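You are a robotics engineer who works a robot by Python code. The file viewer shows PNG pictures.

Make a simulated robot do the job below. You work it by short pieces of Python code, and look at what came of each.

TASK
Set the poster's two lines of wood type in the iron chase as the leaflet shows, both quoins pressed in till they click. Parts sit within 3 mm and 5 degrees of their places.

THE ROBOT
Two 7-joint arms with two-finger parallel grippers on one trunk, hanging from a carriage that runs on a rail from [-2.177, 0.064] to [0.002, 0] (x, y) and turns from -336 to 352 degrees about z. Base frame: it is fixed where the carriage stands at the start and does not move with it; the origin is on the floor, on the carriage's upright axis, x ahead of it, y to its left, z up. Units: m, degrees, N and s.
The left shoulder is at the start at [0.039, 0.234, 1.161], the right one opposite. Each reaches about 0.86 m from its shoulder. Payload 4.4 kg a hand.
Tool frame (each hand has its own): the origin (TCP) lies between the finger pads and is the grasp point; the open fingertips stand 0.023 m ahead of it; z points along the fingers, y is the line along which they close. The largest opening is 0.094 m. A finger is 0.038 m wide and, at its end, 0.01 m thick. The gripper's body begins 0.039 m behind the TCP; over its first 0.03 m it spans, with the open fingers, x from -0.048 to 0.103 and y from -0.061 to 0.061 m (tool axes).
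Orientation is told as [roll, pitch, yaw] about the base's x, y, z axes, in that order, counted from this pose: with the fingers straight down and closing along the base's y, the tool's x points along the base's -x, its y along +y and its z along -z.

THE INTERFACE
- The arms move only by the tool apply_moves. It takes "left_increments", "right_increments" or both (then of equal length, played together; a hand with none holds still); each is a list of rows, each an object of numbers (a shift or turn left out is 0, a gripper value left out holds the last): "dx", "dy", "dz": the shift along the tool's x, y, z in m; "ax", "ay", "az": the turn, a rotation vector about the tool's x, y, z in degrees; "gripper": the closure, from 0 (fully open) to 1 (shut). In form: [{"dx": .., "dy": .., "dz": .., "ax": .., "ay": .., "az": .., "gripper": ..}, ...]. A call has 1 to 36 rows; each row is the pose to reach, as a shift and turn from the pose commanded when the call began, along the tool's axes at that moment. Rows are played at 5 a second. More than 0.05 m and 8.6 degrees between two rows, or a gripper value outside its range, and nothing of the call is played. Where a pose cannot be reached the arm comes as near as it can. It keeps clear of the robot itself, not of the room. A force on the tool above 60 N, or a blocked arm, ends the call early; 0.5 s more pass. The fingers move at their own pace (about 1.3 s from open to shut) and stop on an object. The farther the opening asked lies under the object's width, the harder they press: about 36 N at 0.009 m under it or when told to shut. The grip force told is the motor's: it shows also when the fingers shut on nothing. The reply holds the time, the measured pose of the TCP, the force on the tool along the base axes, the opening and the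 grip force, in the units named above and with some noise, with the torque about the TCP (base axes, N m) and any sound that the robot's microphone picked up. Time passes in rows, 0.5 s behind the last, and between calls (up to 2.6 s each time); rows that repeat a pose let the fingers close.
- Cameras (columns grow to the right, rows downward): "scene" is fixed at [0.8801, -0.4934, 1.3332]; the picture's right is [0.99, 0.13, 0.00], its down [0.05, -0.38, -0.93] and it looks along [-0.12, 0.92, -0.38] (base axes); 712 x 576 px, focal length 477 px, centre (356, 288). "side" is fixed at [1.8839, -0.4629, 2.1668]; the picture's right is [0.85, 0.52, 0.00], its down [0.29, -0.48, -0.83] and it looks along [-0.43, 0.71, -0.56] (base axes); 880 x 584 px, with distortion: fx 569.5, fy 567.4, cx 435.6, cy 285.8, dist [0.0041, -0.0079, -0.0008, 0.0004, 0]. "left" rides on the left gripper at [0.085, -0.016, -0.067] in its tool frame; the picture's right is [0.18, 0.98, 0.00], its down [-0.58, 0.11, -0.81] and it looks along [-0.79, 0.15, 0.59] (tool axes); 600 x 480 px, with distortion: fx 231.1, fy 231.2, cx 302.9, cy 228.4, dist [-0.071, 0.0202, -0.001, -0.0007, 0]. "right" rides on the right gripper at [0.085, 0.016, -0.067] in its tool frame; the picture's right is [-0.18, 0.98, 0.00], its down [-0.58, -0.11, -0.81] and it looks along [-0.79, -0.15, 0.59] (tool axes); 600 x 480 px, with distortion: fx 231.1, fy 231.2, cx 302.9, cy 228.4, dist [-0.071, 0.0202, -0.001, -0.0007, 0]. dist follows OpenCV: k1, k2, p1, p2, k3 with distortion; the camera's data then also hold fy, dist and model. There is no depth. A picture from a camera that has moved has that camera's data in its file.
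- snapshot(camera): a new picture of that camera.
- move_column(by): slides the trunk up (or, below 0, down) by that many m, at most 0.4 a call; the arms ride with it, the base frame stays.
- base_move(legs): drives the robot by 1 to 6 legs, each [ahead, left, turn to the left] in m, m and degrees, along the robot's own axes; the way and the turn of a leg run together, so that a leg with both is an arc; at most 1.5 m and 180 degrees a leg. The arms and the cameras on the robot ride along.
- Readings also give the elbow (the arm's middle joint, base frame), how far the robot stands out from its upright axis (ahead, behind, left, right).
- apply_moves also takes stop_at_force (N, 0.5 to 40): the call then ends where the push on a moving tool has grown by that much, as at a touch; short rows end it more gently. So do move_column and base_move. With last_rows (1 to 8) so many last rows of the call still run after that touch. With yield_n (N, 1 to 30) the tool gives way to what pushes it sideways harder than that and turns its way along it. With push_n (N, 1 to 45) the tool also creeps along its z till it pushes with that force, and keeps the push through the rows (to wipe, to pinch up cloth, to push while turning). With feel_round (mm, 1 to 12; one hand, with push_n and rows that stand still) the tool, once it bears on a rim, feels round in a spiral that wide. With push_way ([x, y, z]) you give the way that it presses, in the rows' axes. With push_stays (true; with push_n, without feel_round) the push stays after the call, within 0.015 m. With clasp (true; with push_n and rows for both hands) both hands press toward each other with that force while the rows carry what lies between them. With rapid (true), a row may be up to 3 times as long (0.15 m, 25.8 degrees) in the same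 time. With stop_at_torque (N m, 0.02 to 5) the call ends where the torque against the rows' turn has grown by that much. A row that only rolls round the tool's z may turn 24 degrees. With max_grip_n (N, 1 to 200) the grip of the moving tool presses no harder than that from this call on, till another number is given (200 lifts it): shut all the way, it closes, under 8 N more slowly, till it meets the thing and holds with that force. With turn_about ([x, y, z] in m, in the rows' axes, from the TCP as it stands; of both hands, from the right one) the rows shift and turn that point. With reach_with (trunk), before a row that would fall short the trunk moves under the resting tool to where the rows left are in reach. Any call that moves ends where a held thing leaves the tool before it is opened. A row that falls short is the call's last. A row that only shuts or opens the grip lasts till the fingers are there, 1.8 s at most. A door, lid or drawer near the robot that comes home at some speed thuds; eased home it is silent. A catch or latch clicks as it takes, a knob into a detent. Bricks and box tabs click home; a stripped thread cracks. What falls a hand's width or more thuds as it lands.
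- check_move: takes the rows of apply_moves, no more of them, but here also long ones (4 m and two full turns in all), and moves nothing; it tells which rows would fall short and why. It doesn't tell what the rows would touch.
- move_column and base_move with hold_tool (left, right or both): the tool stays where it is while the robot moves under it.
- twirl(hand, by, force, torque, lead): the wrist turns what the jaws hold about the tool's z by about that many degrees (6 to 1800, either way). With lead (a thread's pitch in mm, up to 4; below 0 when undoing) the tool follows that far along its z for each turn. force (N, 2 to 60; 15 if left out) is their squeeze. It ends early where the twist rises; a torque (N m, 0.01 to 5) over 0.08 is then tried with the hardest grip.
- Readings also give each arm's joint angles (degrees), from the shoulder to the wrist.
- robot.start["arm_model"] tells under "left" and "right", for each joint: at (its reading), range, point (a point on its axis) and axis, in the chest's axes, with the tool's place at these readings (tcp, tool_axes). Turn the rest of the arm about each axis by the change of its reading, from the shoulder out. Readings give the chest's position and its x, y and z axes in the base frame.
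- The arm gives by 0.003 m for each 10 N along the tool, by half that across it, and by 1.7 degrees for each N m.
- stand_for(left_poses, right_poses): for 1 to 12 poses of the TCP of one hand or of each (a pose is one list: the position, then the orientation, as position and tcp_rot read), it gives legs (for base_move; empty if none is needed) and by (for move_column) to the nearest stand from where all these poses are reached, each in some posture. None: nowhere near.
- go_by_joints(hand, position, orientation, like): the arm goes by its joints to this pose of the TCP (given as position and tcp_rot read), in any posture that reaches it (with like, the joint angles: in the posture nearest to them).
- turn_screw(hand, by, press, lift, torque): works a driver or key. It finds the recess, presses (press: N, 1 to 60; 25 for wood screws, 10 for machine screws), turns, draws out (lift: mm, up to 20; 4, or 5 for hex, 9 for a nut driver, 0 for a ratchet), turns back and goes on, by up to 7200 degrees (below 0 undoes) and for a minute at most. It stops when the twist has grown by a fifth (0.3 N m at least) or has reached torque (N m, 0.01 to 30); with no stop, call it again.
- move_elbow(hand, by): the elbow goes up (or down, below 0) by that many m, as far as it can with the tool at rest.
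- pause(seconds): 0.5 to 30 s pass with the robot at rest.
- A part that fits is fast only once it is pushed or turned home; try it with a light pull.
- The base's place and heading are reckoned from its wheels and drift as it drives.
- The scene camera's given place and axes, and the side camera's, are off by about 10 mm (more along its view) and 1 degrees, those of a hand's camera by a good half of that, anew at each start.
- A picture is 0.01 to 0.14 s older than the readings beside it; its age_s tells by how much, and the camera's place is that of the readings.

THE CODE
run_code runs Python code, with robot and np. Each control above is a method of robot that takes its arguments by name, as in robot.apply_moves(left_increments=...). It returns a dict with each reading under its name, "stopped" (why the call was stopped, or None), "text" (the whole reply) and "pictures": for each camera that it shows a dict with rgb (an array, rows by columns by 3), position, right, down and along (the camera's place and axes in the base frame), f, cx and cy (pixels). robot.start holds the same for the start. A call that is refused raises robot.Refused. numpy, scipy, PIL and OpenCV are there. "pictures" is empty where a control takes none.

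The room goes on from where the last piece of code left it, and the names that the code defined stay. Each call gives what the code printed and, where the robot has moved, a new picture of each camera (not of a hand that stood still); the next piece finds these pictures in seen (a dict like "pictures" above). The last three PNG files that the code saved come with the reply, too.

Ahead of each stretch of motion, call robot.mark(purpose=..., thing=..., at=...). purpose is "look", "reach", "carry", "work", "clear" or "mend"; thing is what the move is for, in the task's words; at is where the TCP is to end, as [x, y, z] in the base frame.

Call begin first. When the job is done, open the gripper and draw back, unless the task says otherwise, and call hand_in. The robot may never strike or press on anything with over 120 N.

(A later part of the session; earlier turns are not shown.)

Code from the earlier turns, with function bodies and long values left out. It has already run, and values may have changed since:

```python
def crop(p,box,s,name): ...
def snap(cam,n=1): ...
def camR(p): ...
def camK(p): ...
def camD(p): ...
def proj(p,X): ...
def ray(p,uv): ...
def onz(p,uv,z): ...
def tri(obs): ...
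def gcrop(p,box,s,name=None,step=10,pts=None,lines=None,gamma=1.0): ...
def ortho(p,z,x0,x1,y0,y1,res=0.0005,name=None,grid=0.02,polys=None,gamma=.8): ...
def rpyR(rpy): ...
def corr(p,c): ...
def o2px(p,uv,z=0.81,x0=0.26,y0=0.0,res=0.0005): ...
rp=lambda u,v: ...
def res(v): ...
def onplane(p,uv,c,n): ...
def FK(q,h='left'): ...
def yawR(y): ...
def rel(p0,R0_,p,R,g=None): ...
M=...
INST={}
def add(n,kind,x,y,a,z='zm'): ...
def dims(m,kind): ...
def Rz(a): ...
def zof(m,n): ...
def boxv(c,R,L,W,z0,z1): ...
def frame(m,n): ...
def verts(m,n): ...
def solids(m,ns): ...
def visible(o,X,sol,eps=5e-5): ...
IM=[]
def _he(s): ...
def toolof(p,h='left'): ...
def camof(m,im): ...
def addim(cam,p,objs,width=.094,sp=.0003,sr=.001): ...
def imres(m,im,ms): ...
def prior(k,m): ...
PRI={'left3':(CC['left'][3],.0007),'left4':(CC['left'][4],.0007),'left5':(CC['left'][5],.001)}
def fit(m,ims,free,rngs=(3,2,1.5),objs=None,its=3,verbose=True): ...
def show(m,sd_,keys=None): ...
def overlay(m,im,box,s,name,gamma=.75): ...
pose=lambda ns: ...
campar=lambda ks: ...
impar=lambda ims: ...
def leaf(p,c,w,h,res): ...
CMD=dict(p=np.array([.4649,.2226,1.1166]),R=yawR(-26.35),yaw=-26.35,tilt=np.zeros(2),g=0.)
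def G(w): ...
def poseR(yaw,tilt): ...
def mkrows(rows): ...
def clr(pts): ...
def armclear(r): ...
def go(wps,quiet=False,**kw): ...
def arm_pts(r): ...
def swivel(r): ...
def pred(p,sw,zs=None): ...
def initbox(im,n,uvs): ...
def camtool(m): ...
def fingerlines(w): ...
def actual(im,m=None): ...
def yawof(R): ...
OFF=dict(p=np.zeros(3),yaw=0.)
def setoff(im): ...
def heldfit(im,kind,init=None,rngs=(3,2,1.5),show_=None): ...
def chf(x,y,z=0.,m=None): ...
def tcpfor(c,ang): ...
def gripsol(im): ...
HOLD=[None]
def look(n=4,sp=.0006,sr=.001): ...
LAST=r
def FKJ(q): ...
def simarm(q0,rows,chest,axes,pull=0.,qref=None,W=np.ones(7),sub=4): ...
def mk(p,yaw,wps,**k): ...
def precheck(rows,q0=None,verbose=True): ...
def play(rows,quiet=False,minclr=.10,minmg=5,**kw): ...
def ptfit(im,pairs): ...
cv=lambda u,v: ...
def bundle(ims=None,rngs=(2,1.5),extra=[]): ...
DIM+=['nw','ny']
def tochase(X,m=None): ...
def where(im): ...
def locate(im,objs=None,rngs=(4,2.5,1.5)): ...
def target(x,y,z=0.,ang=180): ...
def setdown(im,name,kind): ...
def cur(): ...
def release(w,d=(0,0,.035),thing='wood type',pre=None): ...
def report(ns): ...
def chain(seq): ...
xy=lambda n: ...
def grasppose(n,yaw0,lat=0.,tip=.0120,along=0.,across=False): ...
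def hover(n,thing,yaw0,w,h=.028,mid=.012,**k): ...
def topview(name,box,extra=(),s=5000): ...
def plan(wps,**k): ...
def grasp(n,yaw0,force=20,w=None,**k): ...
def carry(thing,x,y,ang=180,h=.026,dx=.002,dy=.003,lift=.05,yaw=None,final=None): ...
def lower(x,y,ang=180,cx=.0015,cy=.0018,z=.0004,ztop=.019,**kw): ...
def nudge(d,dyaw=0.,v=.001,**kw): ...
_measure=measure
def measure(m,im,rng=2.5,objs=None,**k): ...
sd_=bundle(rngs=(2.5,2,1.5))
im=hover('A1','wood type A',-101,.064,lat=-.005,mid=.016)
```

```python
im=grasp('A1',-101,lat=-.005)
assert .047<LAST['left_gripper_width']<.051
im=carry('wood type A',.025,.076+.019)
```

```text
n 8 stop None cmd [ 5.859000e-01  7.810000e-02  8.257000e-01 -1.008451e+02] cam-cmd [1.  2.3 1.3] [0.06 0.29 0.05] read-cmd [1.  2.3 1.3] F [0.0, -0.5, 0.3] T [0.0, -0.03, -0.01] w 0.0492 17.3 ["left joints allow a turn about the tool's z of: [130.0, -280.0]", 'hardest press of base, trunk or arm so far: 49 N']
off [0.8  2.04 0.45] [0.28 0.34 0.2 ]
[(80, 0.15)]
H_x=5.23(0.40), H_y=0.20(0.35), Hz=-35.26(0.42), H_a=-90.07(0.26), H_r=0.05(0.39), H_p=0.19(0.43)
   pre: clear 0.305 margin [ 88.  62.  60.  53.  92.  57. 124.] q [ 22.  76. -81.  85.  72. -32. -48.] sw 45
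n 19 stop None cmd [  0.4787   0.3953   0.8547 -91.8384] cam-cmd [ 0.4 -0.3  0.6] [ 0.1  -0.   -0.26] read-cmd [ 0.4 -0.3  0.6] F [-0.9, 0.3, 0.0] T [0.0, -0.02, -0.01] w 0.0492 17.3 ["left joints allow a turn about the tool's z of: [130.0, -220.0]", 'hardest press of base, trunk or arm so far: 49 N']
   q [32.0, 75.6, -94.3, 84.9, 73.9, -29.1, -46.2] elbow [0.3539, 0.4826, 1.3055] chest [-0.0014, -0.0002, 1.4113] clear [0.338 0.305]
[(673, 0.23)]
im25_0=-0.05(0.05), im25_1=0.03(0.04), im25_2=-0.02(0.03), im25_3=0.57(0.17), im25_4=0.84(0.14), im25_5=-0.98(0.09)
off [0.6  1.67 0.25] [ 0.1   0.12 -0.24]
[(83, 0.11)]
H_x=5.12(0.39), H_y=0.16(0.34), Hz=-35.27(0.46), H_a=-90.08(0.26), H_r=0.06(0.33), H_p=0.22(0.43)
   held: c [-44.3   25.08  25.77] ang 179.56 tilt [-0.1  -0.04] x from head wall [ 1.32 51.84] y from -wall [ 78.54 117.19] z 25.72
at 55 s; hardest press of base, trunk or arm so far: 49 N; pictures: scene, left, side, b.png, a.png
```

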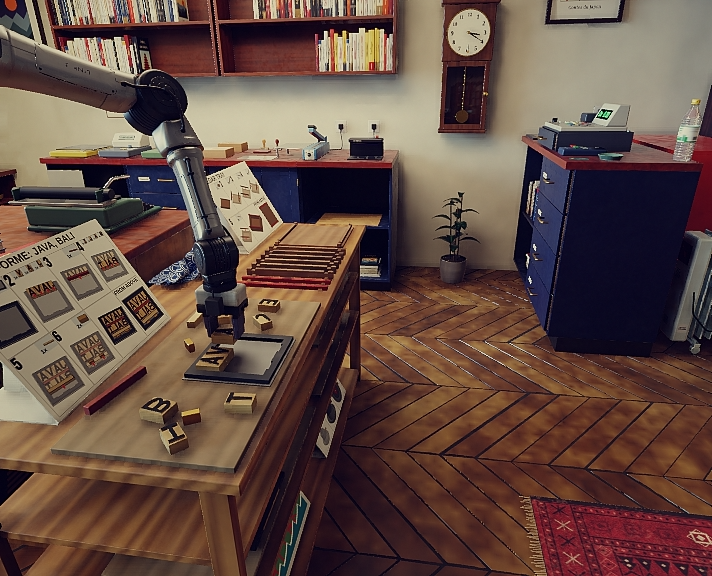

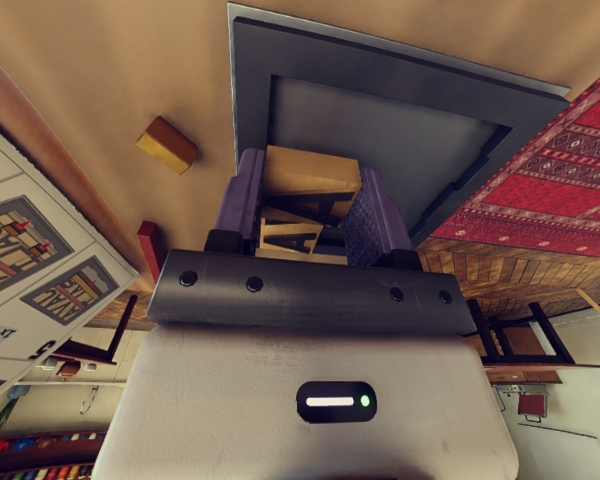

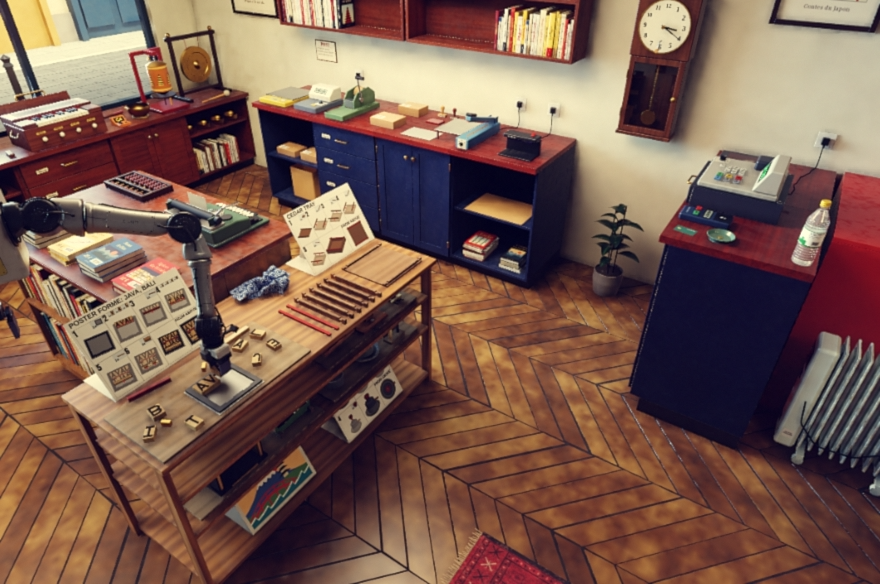

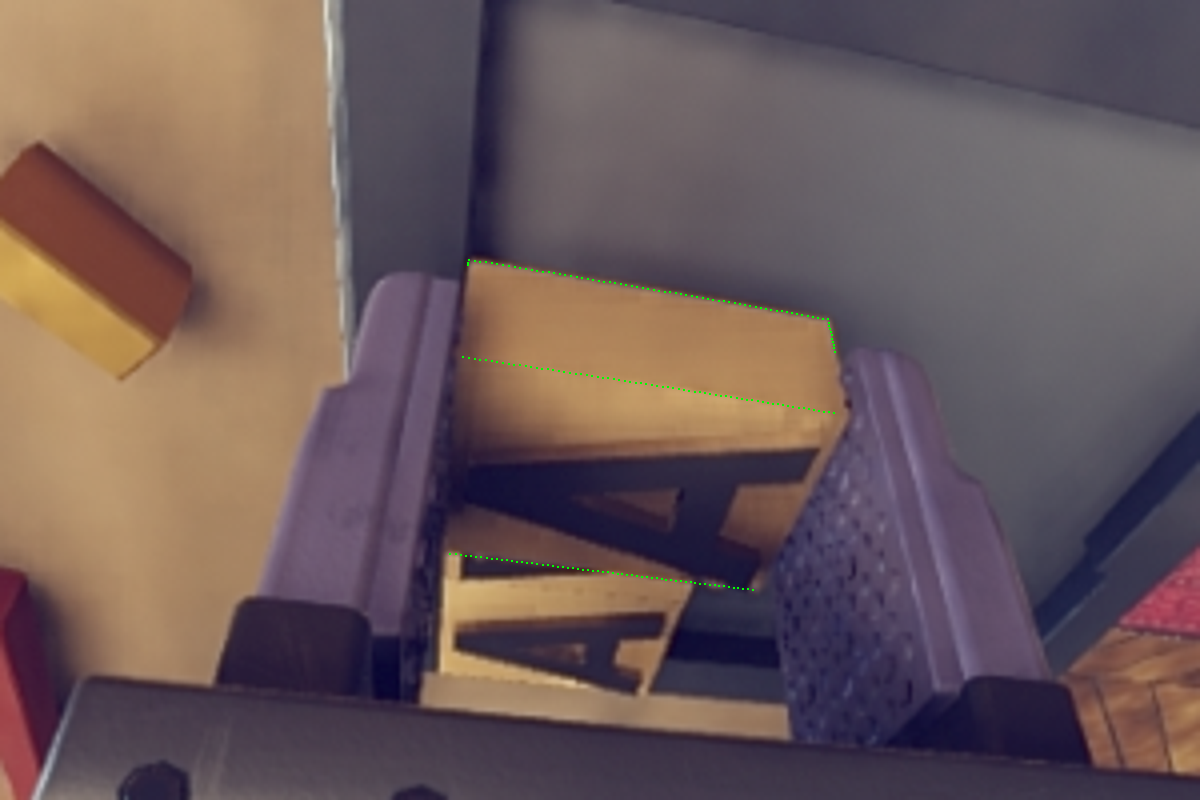

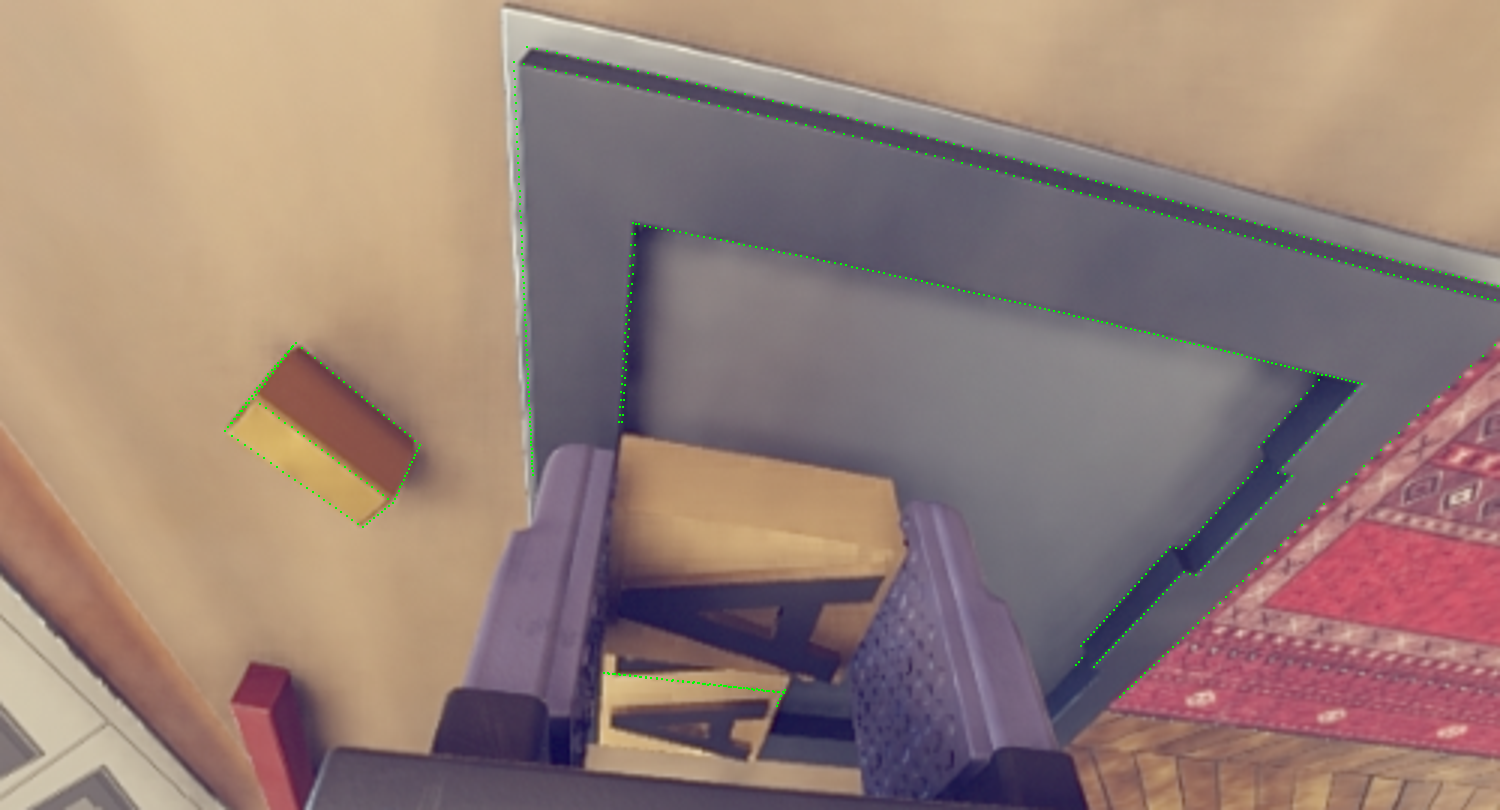

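```python
def lower(x,y,ang=180,cx=.0015,cy=.0018,z=.0003,ztop=.021,**kw):
    t0,yw=target(x+cx,y+cy,ztop,ang);t1,_=target(x+cx*.9,y+cy*.9,.004,ang);t2,_=target(x,y,.0016,ang);t3,_=target(x,y,z,ang); yw+=360*np.round((CMD['yaw']-yw)/360)
    rows=plan([dict(p=t0,yaw=yw,v=.008),dict(p=t1,v=.005,r=.001),dict(p=t2,v=.0015,r=.0003),dict(p=t3,v=.001)],acc=.004)
    r=play(rows,True,**kw); im=look(); locate(im); heldfit(im,HOLD[0]); where(im)
    overlay(M,im,(150,60,500,280),4.4,'a.png',gamma=.6); return im
im=lower(.0253,.0950)
```

```text
n 10 stop None cmd [  0.4772   0.3925   0.8293 -91.3984] cam-cmd [1.2 0.4 1. ] [ 0.1 -0.1 -0.2] read-cmd [1.2 0.4 1. ] F [-0.1, -0.4, 0.1] T [0.0, 0.02, 0.01] w 0.0492 17.0 ["left joints allow a turn about the tool's z of: [130.0, -220.0]", 'hardest press of base, trunk or arm so far: 49 N']
[(720, 0.24)]
im26_0=-0.03(0.05), im26_1=-0.06(0.04), im26_2=-0.02(0.03), im26_3=0.45(0.15), im26_4=-0.70(0.12), im26_5=-0.31(0.06)
off [0.99 1.85 0.57] [ 0.05  0.09 -0.15]
[(76, 0.16)]
H_x=5.24(0.50), H_y=0.19(0.37), Hz=-35.30(0.64), H_a=-90.08(0.26), H_r=0.20(0.38), H_p=0.24(0.42)
   held: c [-45.21  22.31   0.58] ang 180.08 tilt [-0.15  0.15] x from head wall [ 0.53 50.8 ] y from -wall [ 75.93 114.26] z 0.47
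at 58 s; hardest press of base, trunk or arm so far: 49 N; pictures: scene, left, side, a.png
```

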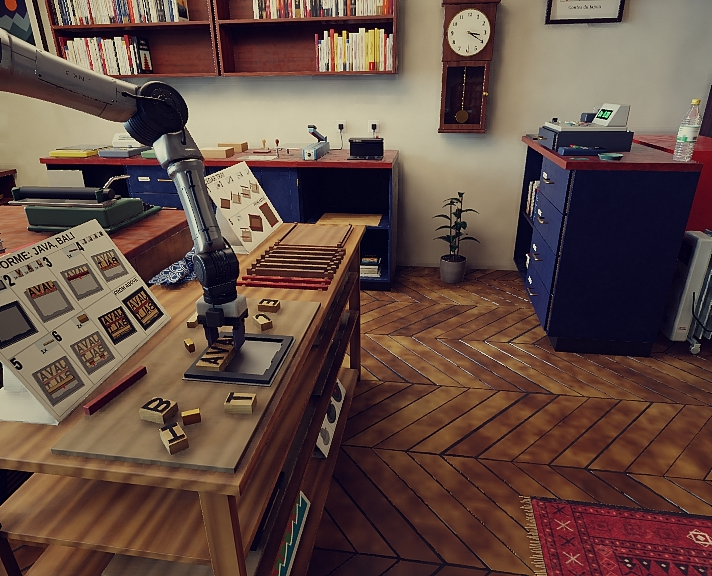

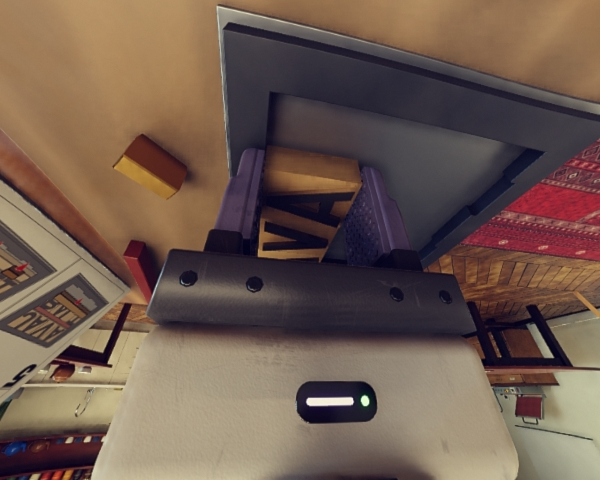

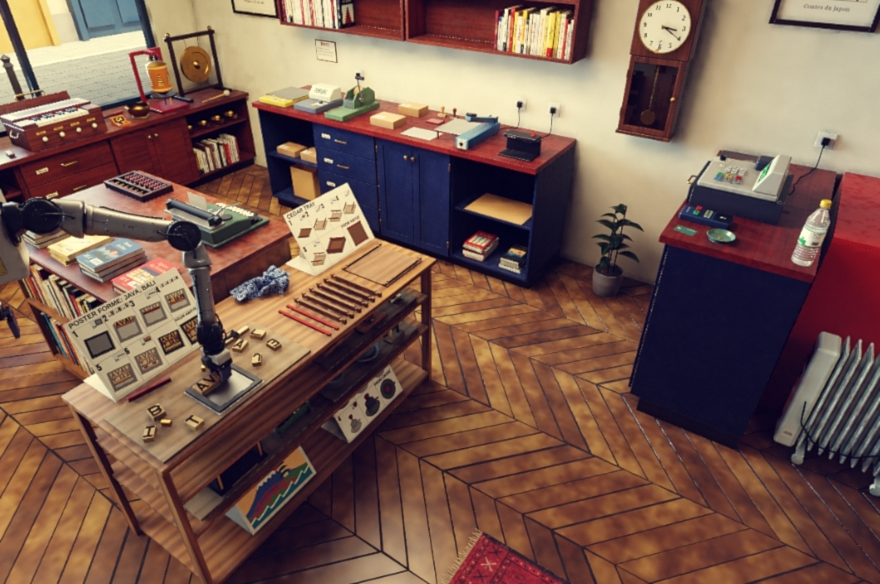

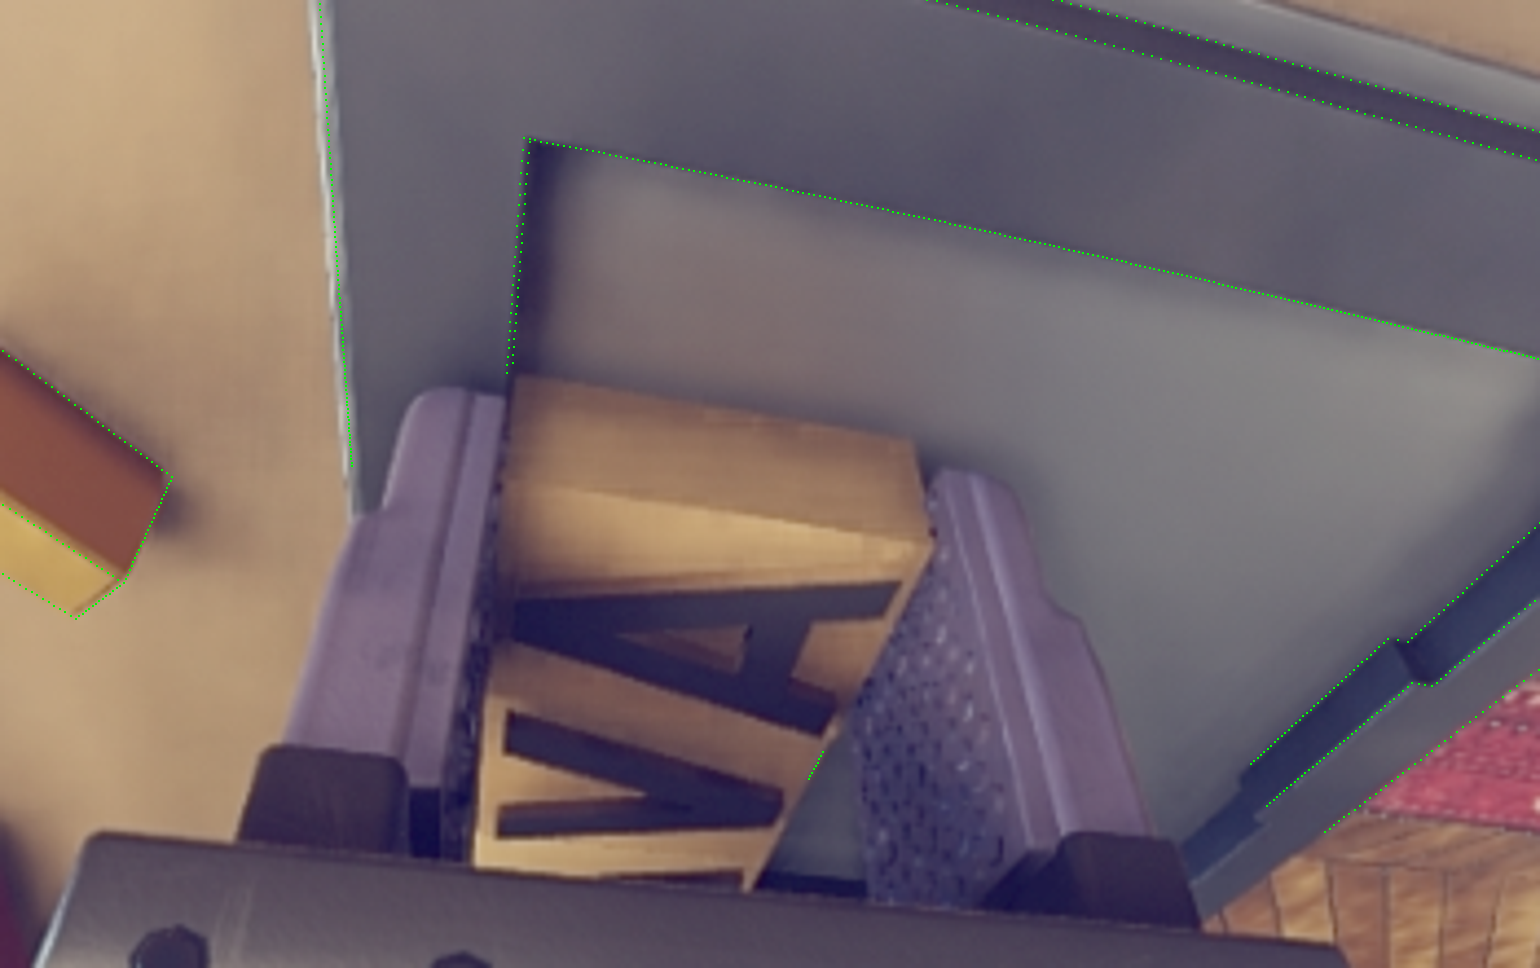

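```python
im=nudge([-.0003,-.0006,-.0003])
setdown(im,'a2','A')
r=release(.064,thing='wood type A'); im=look(); locate(im)
s=fit(M,[im],pose(['a2'])+impar([im]),rngs=(2,1.5)); report(['a1','v','a2'])
overlay(M,im,(60,0,600,270),2.9,'a.png',gamma=.6)
```

```text
n 2 stop None cmd [  0.4769   0.3919   0.829  -91.3984] cam-cmd [1.2 2.4 0.4] [ 0.1 -0.1 -0.2] read-cmd [1.2 2.4 0.4] F [1.9, 0.1, 1.2] T [0.03, -0.01, -0.03] w 0.0492 17.9 ["left joints allow a turn about the tool's z of: [130.0, -220.0]", 'hardest press of base, trunk or arm so far: 49 N']
[(717, 0.25)]
im27_0=-0.04(0.05), im27_1=-0.08(0.04), im27_2=-0.02(0.03), im27_3=0.15(0.15), im27_4=0.47(0.12), im27_5=-0.58(0.06)
off [1.04 2.19 0.22] [ 0.03  0.03 -0.16]
[(79, 0.17)]
H_x=5.25(0.51), H_y=0.19(0.37), Hz=-35.28(0.65), H_a=-90.07(0.26), H_r=0.25(0.39), H_p=0.22(0.42)
   held: c [-4.543e+01  2.203e+01 -4.000e-02] ang 180.07 tilt [-0.19  0.22] x from head wall [ 0.31 50.58] y from -wall [ 75.65 113.98] z -0.19
n 6 stop None cmd [  0.4769   0.3919   0.864  -91.3984] cam-cmd [-0.  -0.2  0.8] [ 0.   0.1 -0. ] read-cmd [-0.  -0.2  0.8] F [-0.3, -0.3, 0.4] T [-0.02, 0.0, 0.01] w 0.064 0.1 ["left joints allow a turn about the tool's z of: [130.0, -220.0]", 'hardest press of base, trunk or arm so far: 49 N']
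[(818, 0.27)]
im28_0=-0.03(0.05), im28_1=-0.00(0.04), im28_2=-0.05(0.03), im28_3=-0.40(0.16), im28_4=0.15(0.15), im28_5=-0.61(0.09)
off [0.95 0.55 0.68] [0.1  0.02 0.07]
[(833, 0.25)]
   a1 c [25.2  19.15] ang 179.97 x [ 0.08 50.32] y [1.00e-02 3.83e+01]
   v c [25.66 57.07] ang 179.97 x [ 0.54 50.78] y [38.05 76.1 ]
   a2 c [25.55 95.24] ang 180.29 x [ 0.34 50.76] y [ 75.98 114.5 ]
at 61 s; hardest press of base, trunk or arm so far: 49 N; pictures: scene, left, side, a.png
```

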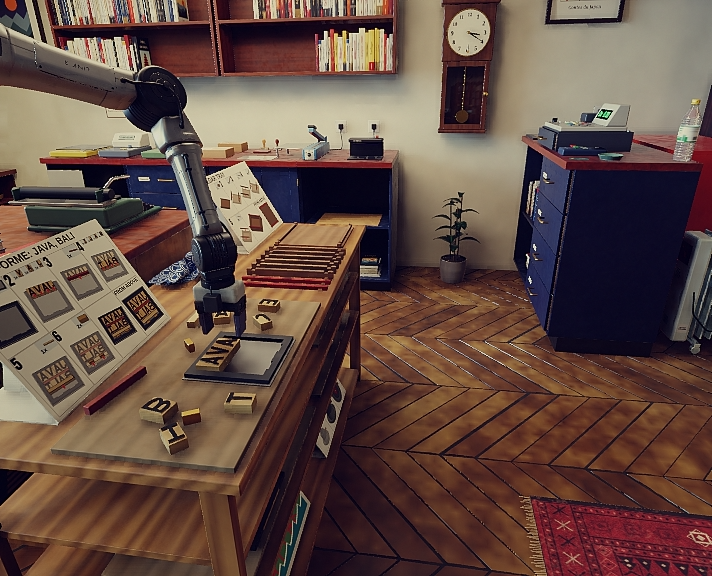

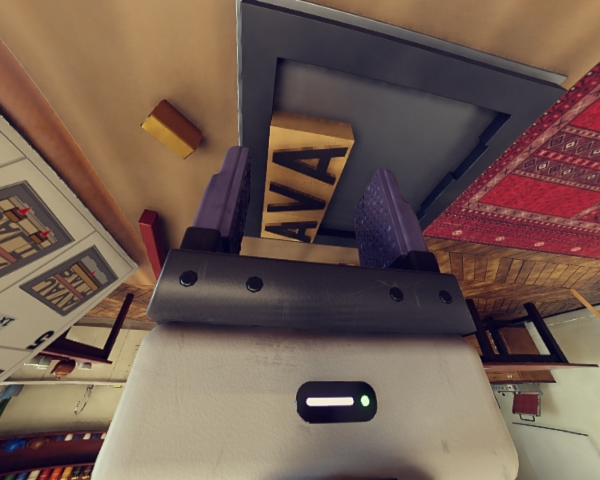

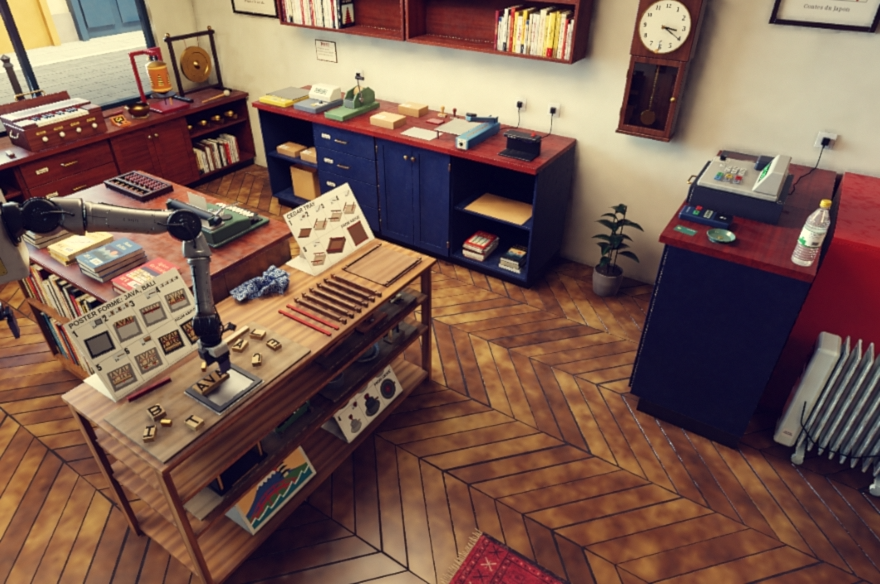

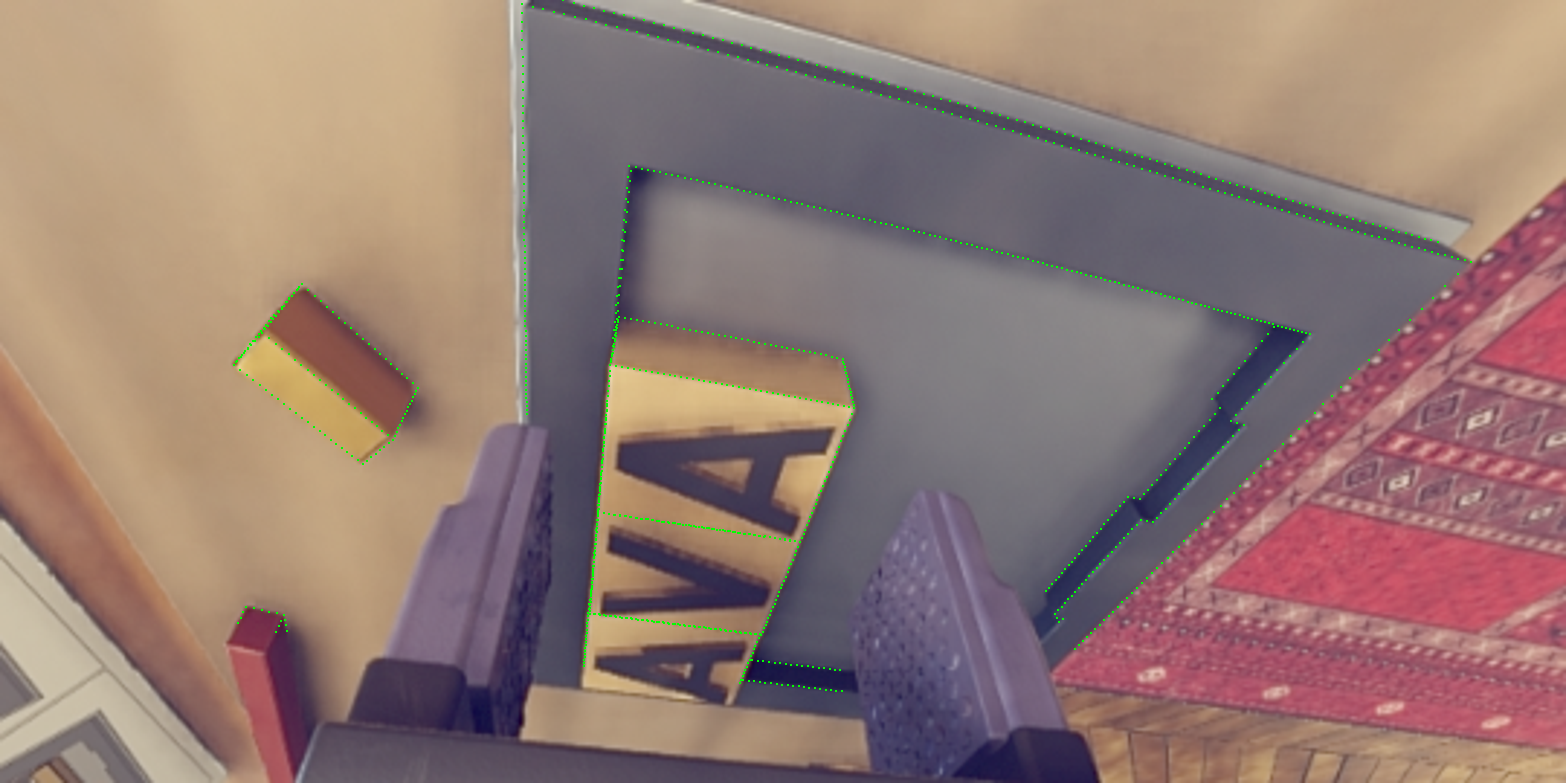

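```python
im=hover('J','wood type J',42,.064,lat=-.0075,mid=.016)
s=fit(M,[im,IM[6],IM[2]],impar([im])+pose(['J'])+['wJ'],rngs=(2,1.5)); show(M,s); setoff(im)
```

```text
pre: clear 0.308 margin [ 81.  69.  55.  57.  57.  83. 127.] q [ 15.  74. -74.  62. 107. -32.  44.] sw 49
n 23 stop None cmd [ 0.5139  0.5133  0.8533 42.0672] cam-cmd [1.2 0.7 1.6] [-0.06  0.22 -0.07] read-cmd [1.2 0.7 1.6] F [0.1, -0.1, 0.2] T [-0.03, -0.01, 0.01] w 0.064 0.1 ["left joints allow a turn about the tool's z of: [210.0, -150.0]", 'hardest press of base, trunk or arm so far: 49 N']
   q [24.6, 74.5, -87.6, 61.7, 113.2, -29.7, 41.5] elbow [0.3442, 0.485, 1.2955] chest [-0.0013, -0.0001, 1.4111] clear [0.329 0.324]
[(763, 0.16)]
J_x=520.99(0.14), J_y=518.51(0.13), J_a=-48.20(0.39), im29_0=0.04(0.05), im29_1=-0.04(0.03), im29_2=-0.06(0.02), im29_3=-0.56(0.14), im29_4=-0.46(0.11), im29_5=0.77(0.08)
off [1.07 1.24 0.95] [-0.04  0.16  0.05]
[(762, 0.16), (788, 0.14), (920, 0.18)]
J_x=520.97(0.13), J_y=518.55(0.13), J_a=-48.27(0.36), wJ=30.58(0.21)
off [1.06 1.25 0.95] [-0.04  0.16  0.05]
at 66 s; hardest press of base, trunk or arm so far: 49 N; pictures: scene, left, side, a.png
```

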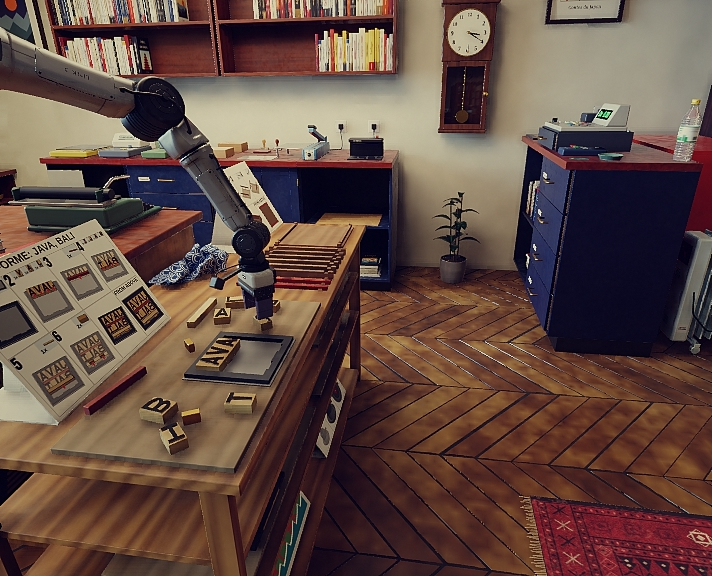

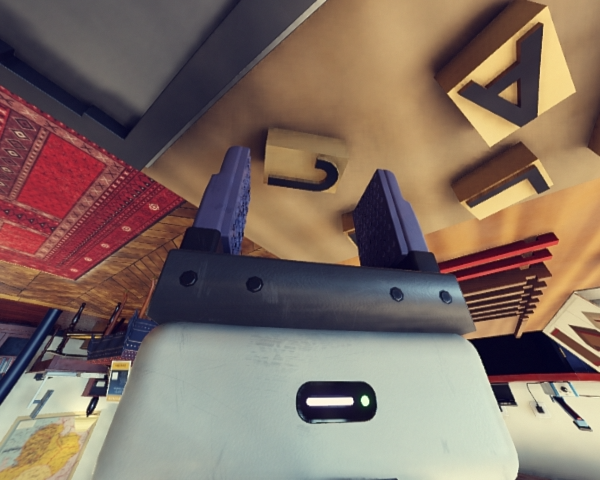

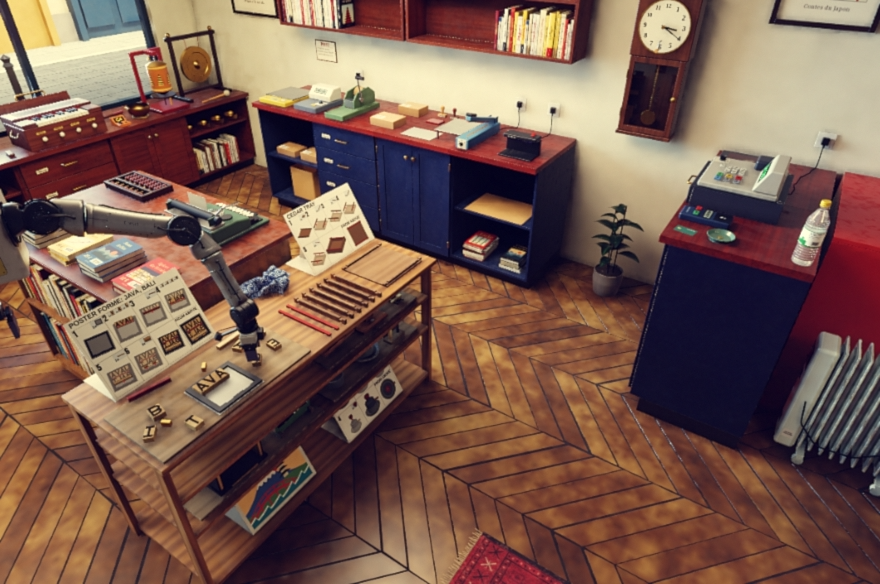

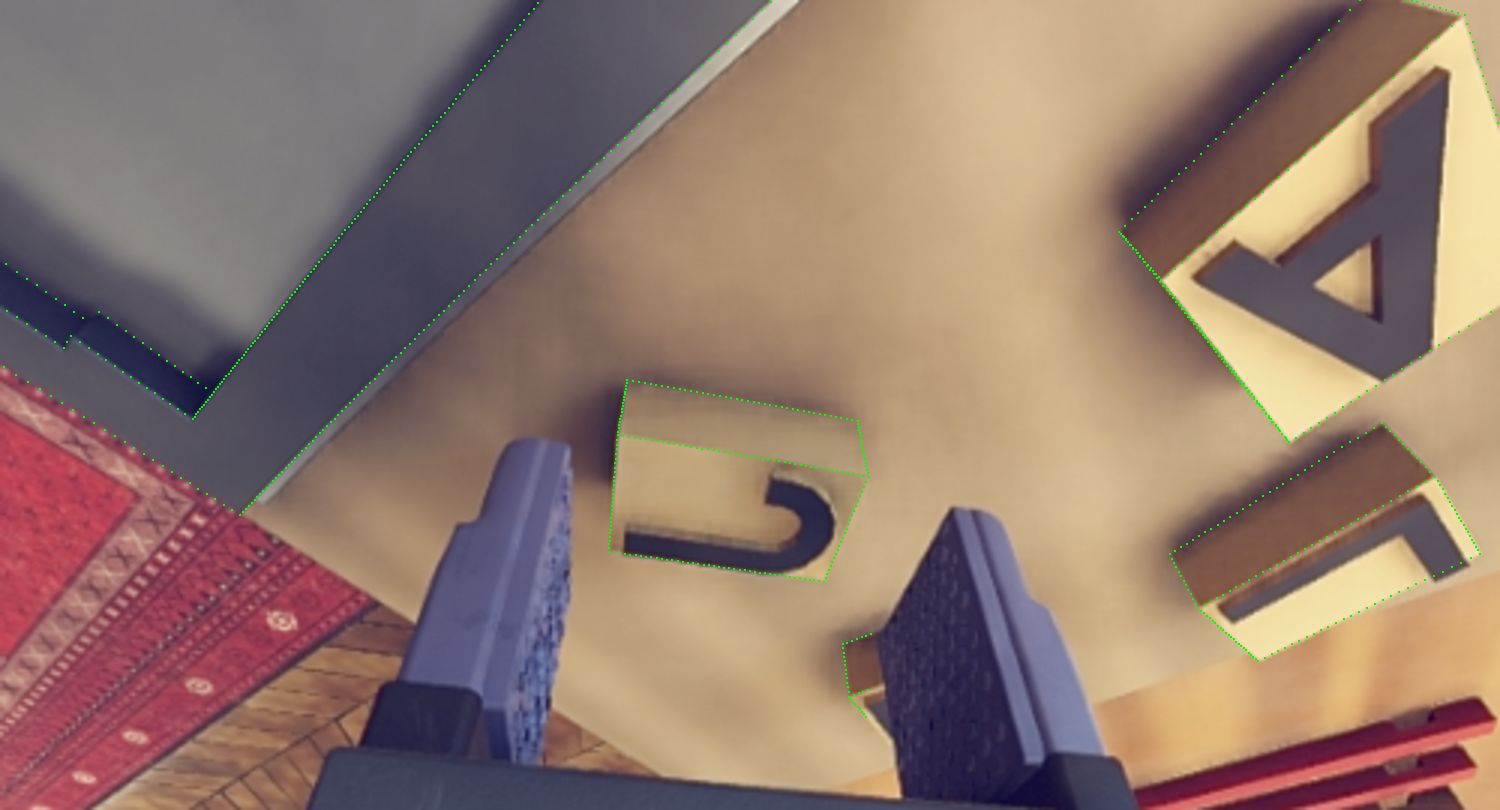

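```python
im=grasp('J',42,lat=-.0075)
assert .047<LAST['left_gripper_width']<.051
im=carry('wood type J',.025,.1143+.0152,dy=.002)
```

```text
n 8 stop None cmd [ 0.5143  0.5123  0.8251 41.6818] cam-cmd [1.3 1.4 0.2] [-0.12  0.29 -0.08] read-cmd [1.3 1.4 0.2] F [0.7, -0.6, 0.9] T [0.02, 0.0, 0.02] w 0.0493 18.1 ["left joints allow a turn about the tool's z of: [210.0, -160.0]", 'hardest press of base, trunk or arm so far: 49 N']
off [ 1.22  1.11 -0.32] [-0.07  0.18 -0.05]
[(60, 0.1)]
H_x=7.94(0.59), H_y=0.06(0.45), Hz=-33.70(0.75), H_a=-90.01(0.26), H_r=0.06(0.43), H_p=0.00(0.45)
   pre: clear 0.304 margin [ 81.  67.  62.  54.  49.  84. 114.] q [ 15.  76. -75.  81.  80. -30. -58.] sw 47
n 25 stop None cmd [  0.4795   0.4324   0.8539 -91.657 ] cam-cmd [-0.3 -1.1  1.9] [0.11 0.2  0.06] read-cmd [-0.3 -1.1  1.9] F [-0.9, -0.2, 0.1] T [0.02, 0.04, 0.0] w 0.0493 17.7 ["left joints allow a turn about the tool's z of: [110.0, -230.0]", 'hardest press of base, trunk or arm so far: 49 N']
   q [25.8, 77.0, -88.5, 81.2, 81.3, -27.9, -56.0] elbow [0.3454, 0.4936, 1.3089] chest [-0.0014, -0.0002, 1.4108] clear [0.337 0.304]
[(448, 0.12)]
im31_0=-0.00(0.05), im31_1=-0.04(0.05), im31_2=-0.01(0.03), im31_3=-0.77(0.23), im31_4=-0.20(0.17), im31_5=-0.44(0.14)
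off [ 0.27 -0.41  1.59] [0.29 0.19 0.16]
[(65, 0.09)]
H_x=7.75(0.56), H_y=0.06(0.38), Hz=-33.58(0.74), H_a=-90.01(0.26), H_r=-0.01(0.44), H_p=0.03(0.42)
   held: c [-44.92  57.57  27.99] ang 180.2 tilt [ 0.17 -0.3 ] x from head wall [ 0.79 51.12] y from -wall [114.98 145.74] z 27.84
at 74 s; hardest press of base, trunk or arm so far: 49 N; pictures: scene, left, side, b.png, a.png
```

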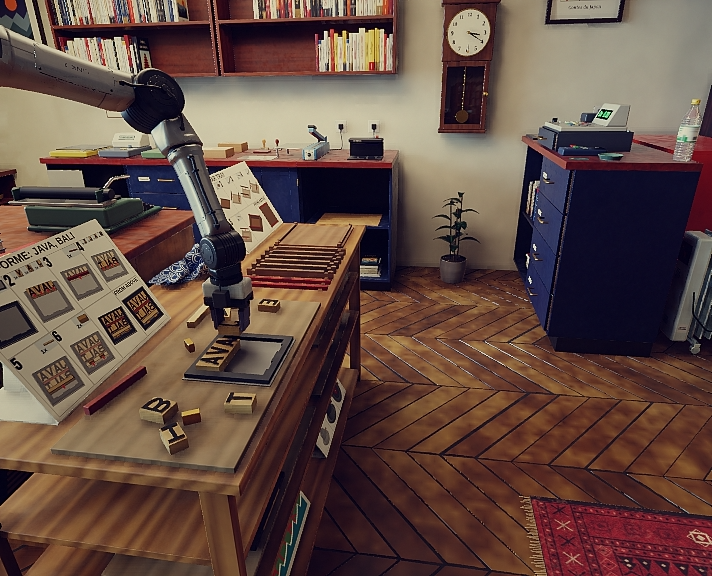

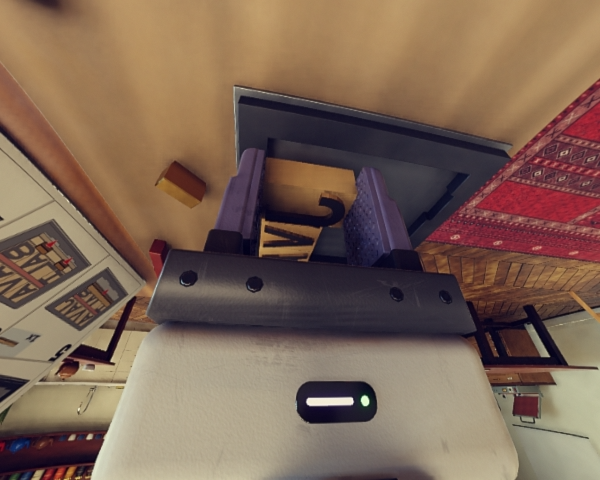

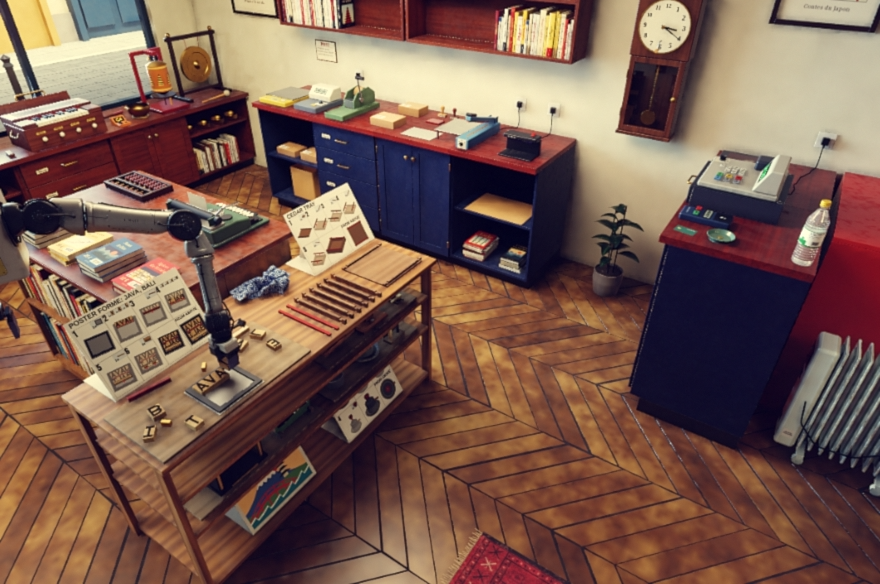

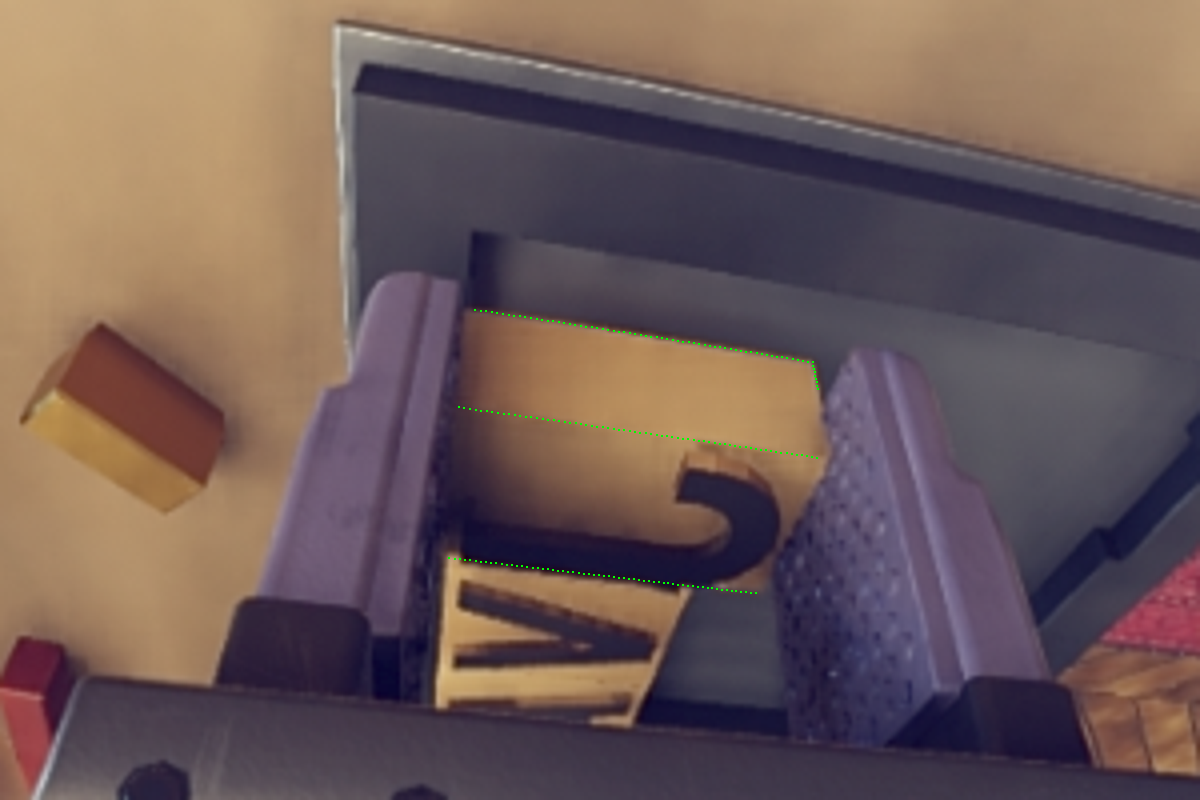

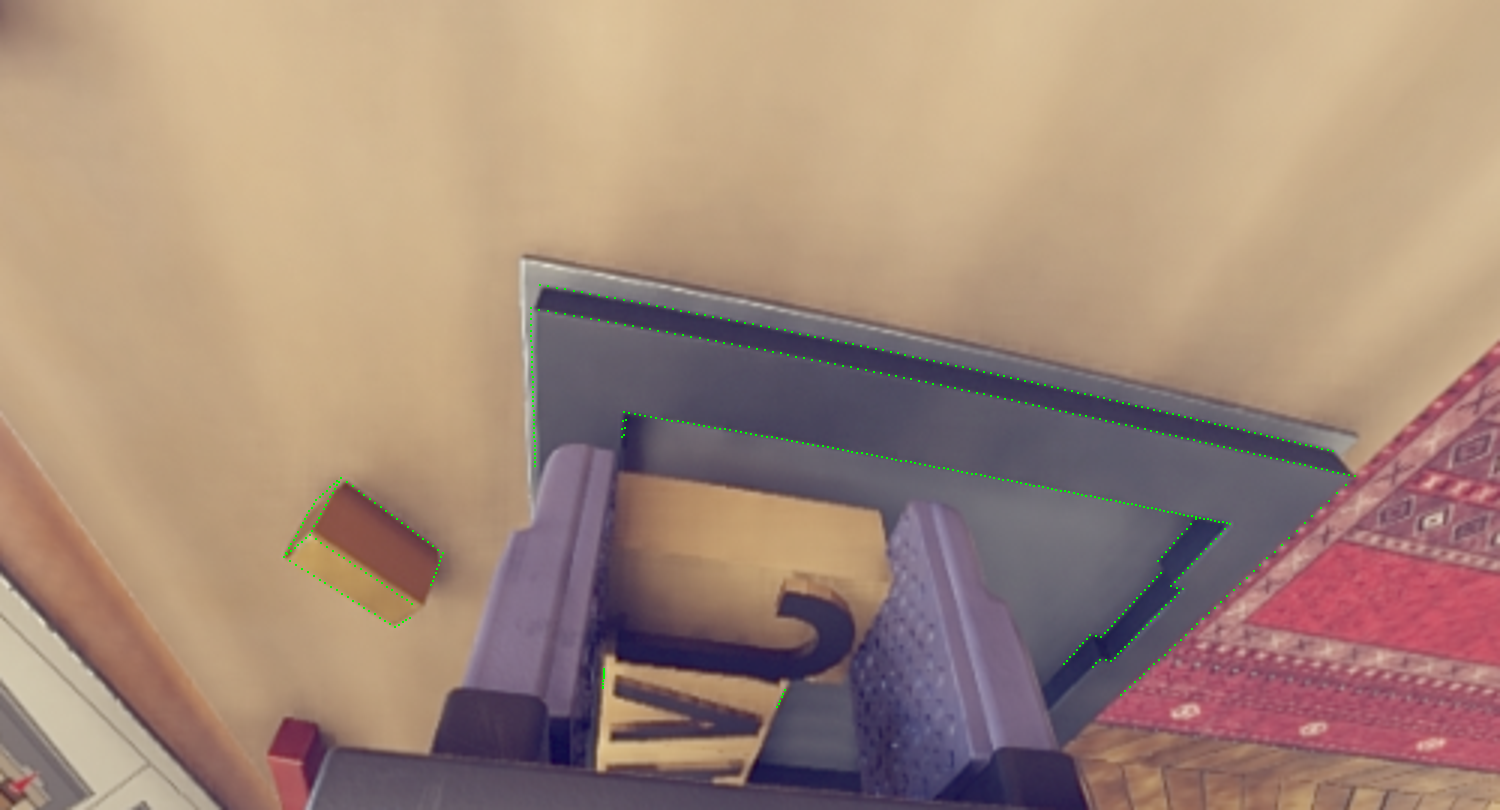

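```python
def via(pts,ang=180,acc=.004,**kw):
    wps=[]
    for x,y,z,v in pts:
        t,yw=target(x,y,z,ang); yw+=360*np.round((CMD['yaw']-yw)/360); wps.append(dict(p=t,yaw=yw,v=v,r=.0008))
    r=play(plan(wps,acc=acc),True,**kw)
    if r['stopped']: resync(r)
    im=look(); locate(im); heldfit(im,HOLD[0]); where(im)
    overlay(M,im,(150,60,500,280),4.4,'a.png',gamma=.6); return im
def resync(r):
    CMD['p']=np.array(r['left_position'])-OFF['p']; print('   RESYNC',CMD['p'])
PRI['Hz']=(-.0337,.0004)
im=via([(.027,.1308,.021,.006),(.027,.1305,.014,.005),(.0267,.1293,.0115,.0015)])
```

```text
n 7 stop None cmd [  0.4802   0.4315   0.8374 -91.8592] cam-cmd [-0.4  1.1  1.2] [0.11 0.2  0.36] read-cmd [-0.4  1.1  1.2] F [-0.3, -0.6, -0.6] T [0.03, -0.02, -0.01] w 0.0493 17.3 ["left joints allow a turn about the tool's z of: [110.0, -230.0]", 'hardest press of base, trunk or arm so far: 49 N']
[(410, 0.14)]
im32_0=-0.02(0.05), im32_1=-0.04(0.05), im32_2=0.02(0.03), im32_3=-0.30(0.22), im32_4=0.22(0.15), im32_5=-0.24(0.14)
off [-0.03  1.68  1.19] [0.3  0.3  0.38]
[(53, 0.1)]
H_x=7.85(0.32), H_y=0.09(0.36), Hz=-33.68(0.38), H_a=-90.01(0.26), H_r=-0.00(0.46), H_p=0.03(0.44)
   held: c [-44.65  58.66  10.96] ang 180.22 tilt [ 0.27 -0.29] x from head wall [ 1.05 51.39] y from -wall [116.07 146.84] z 10.76
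at 76 s; hardest press of base, trunk or arm so far: 49 N; pictures: scene, left, side, a.png
```

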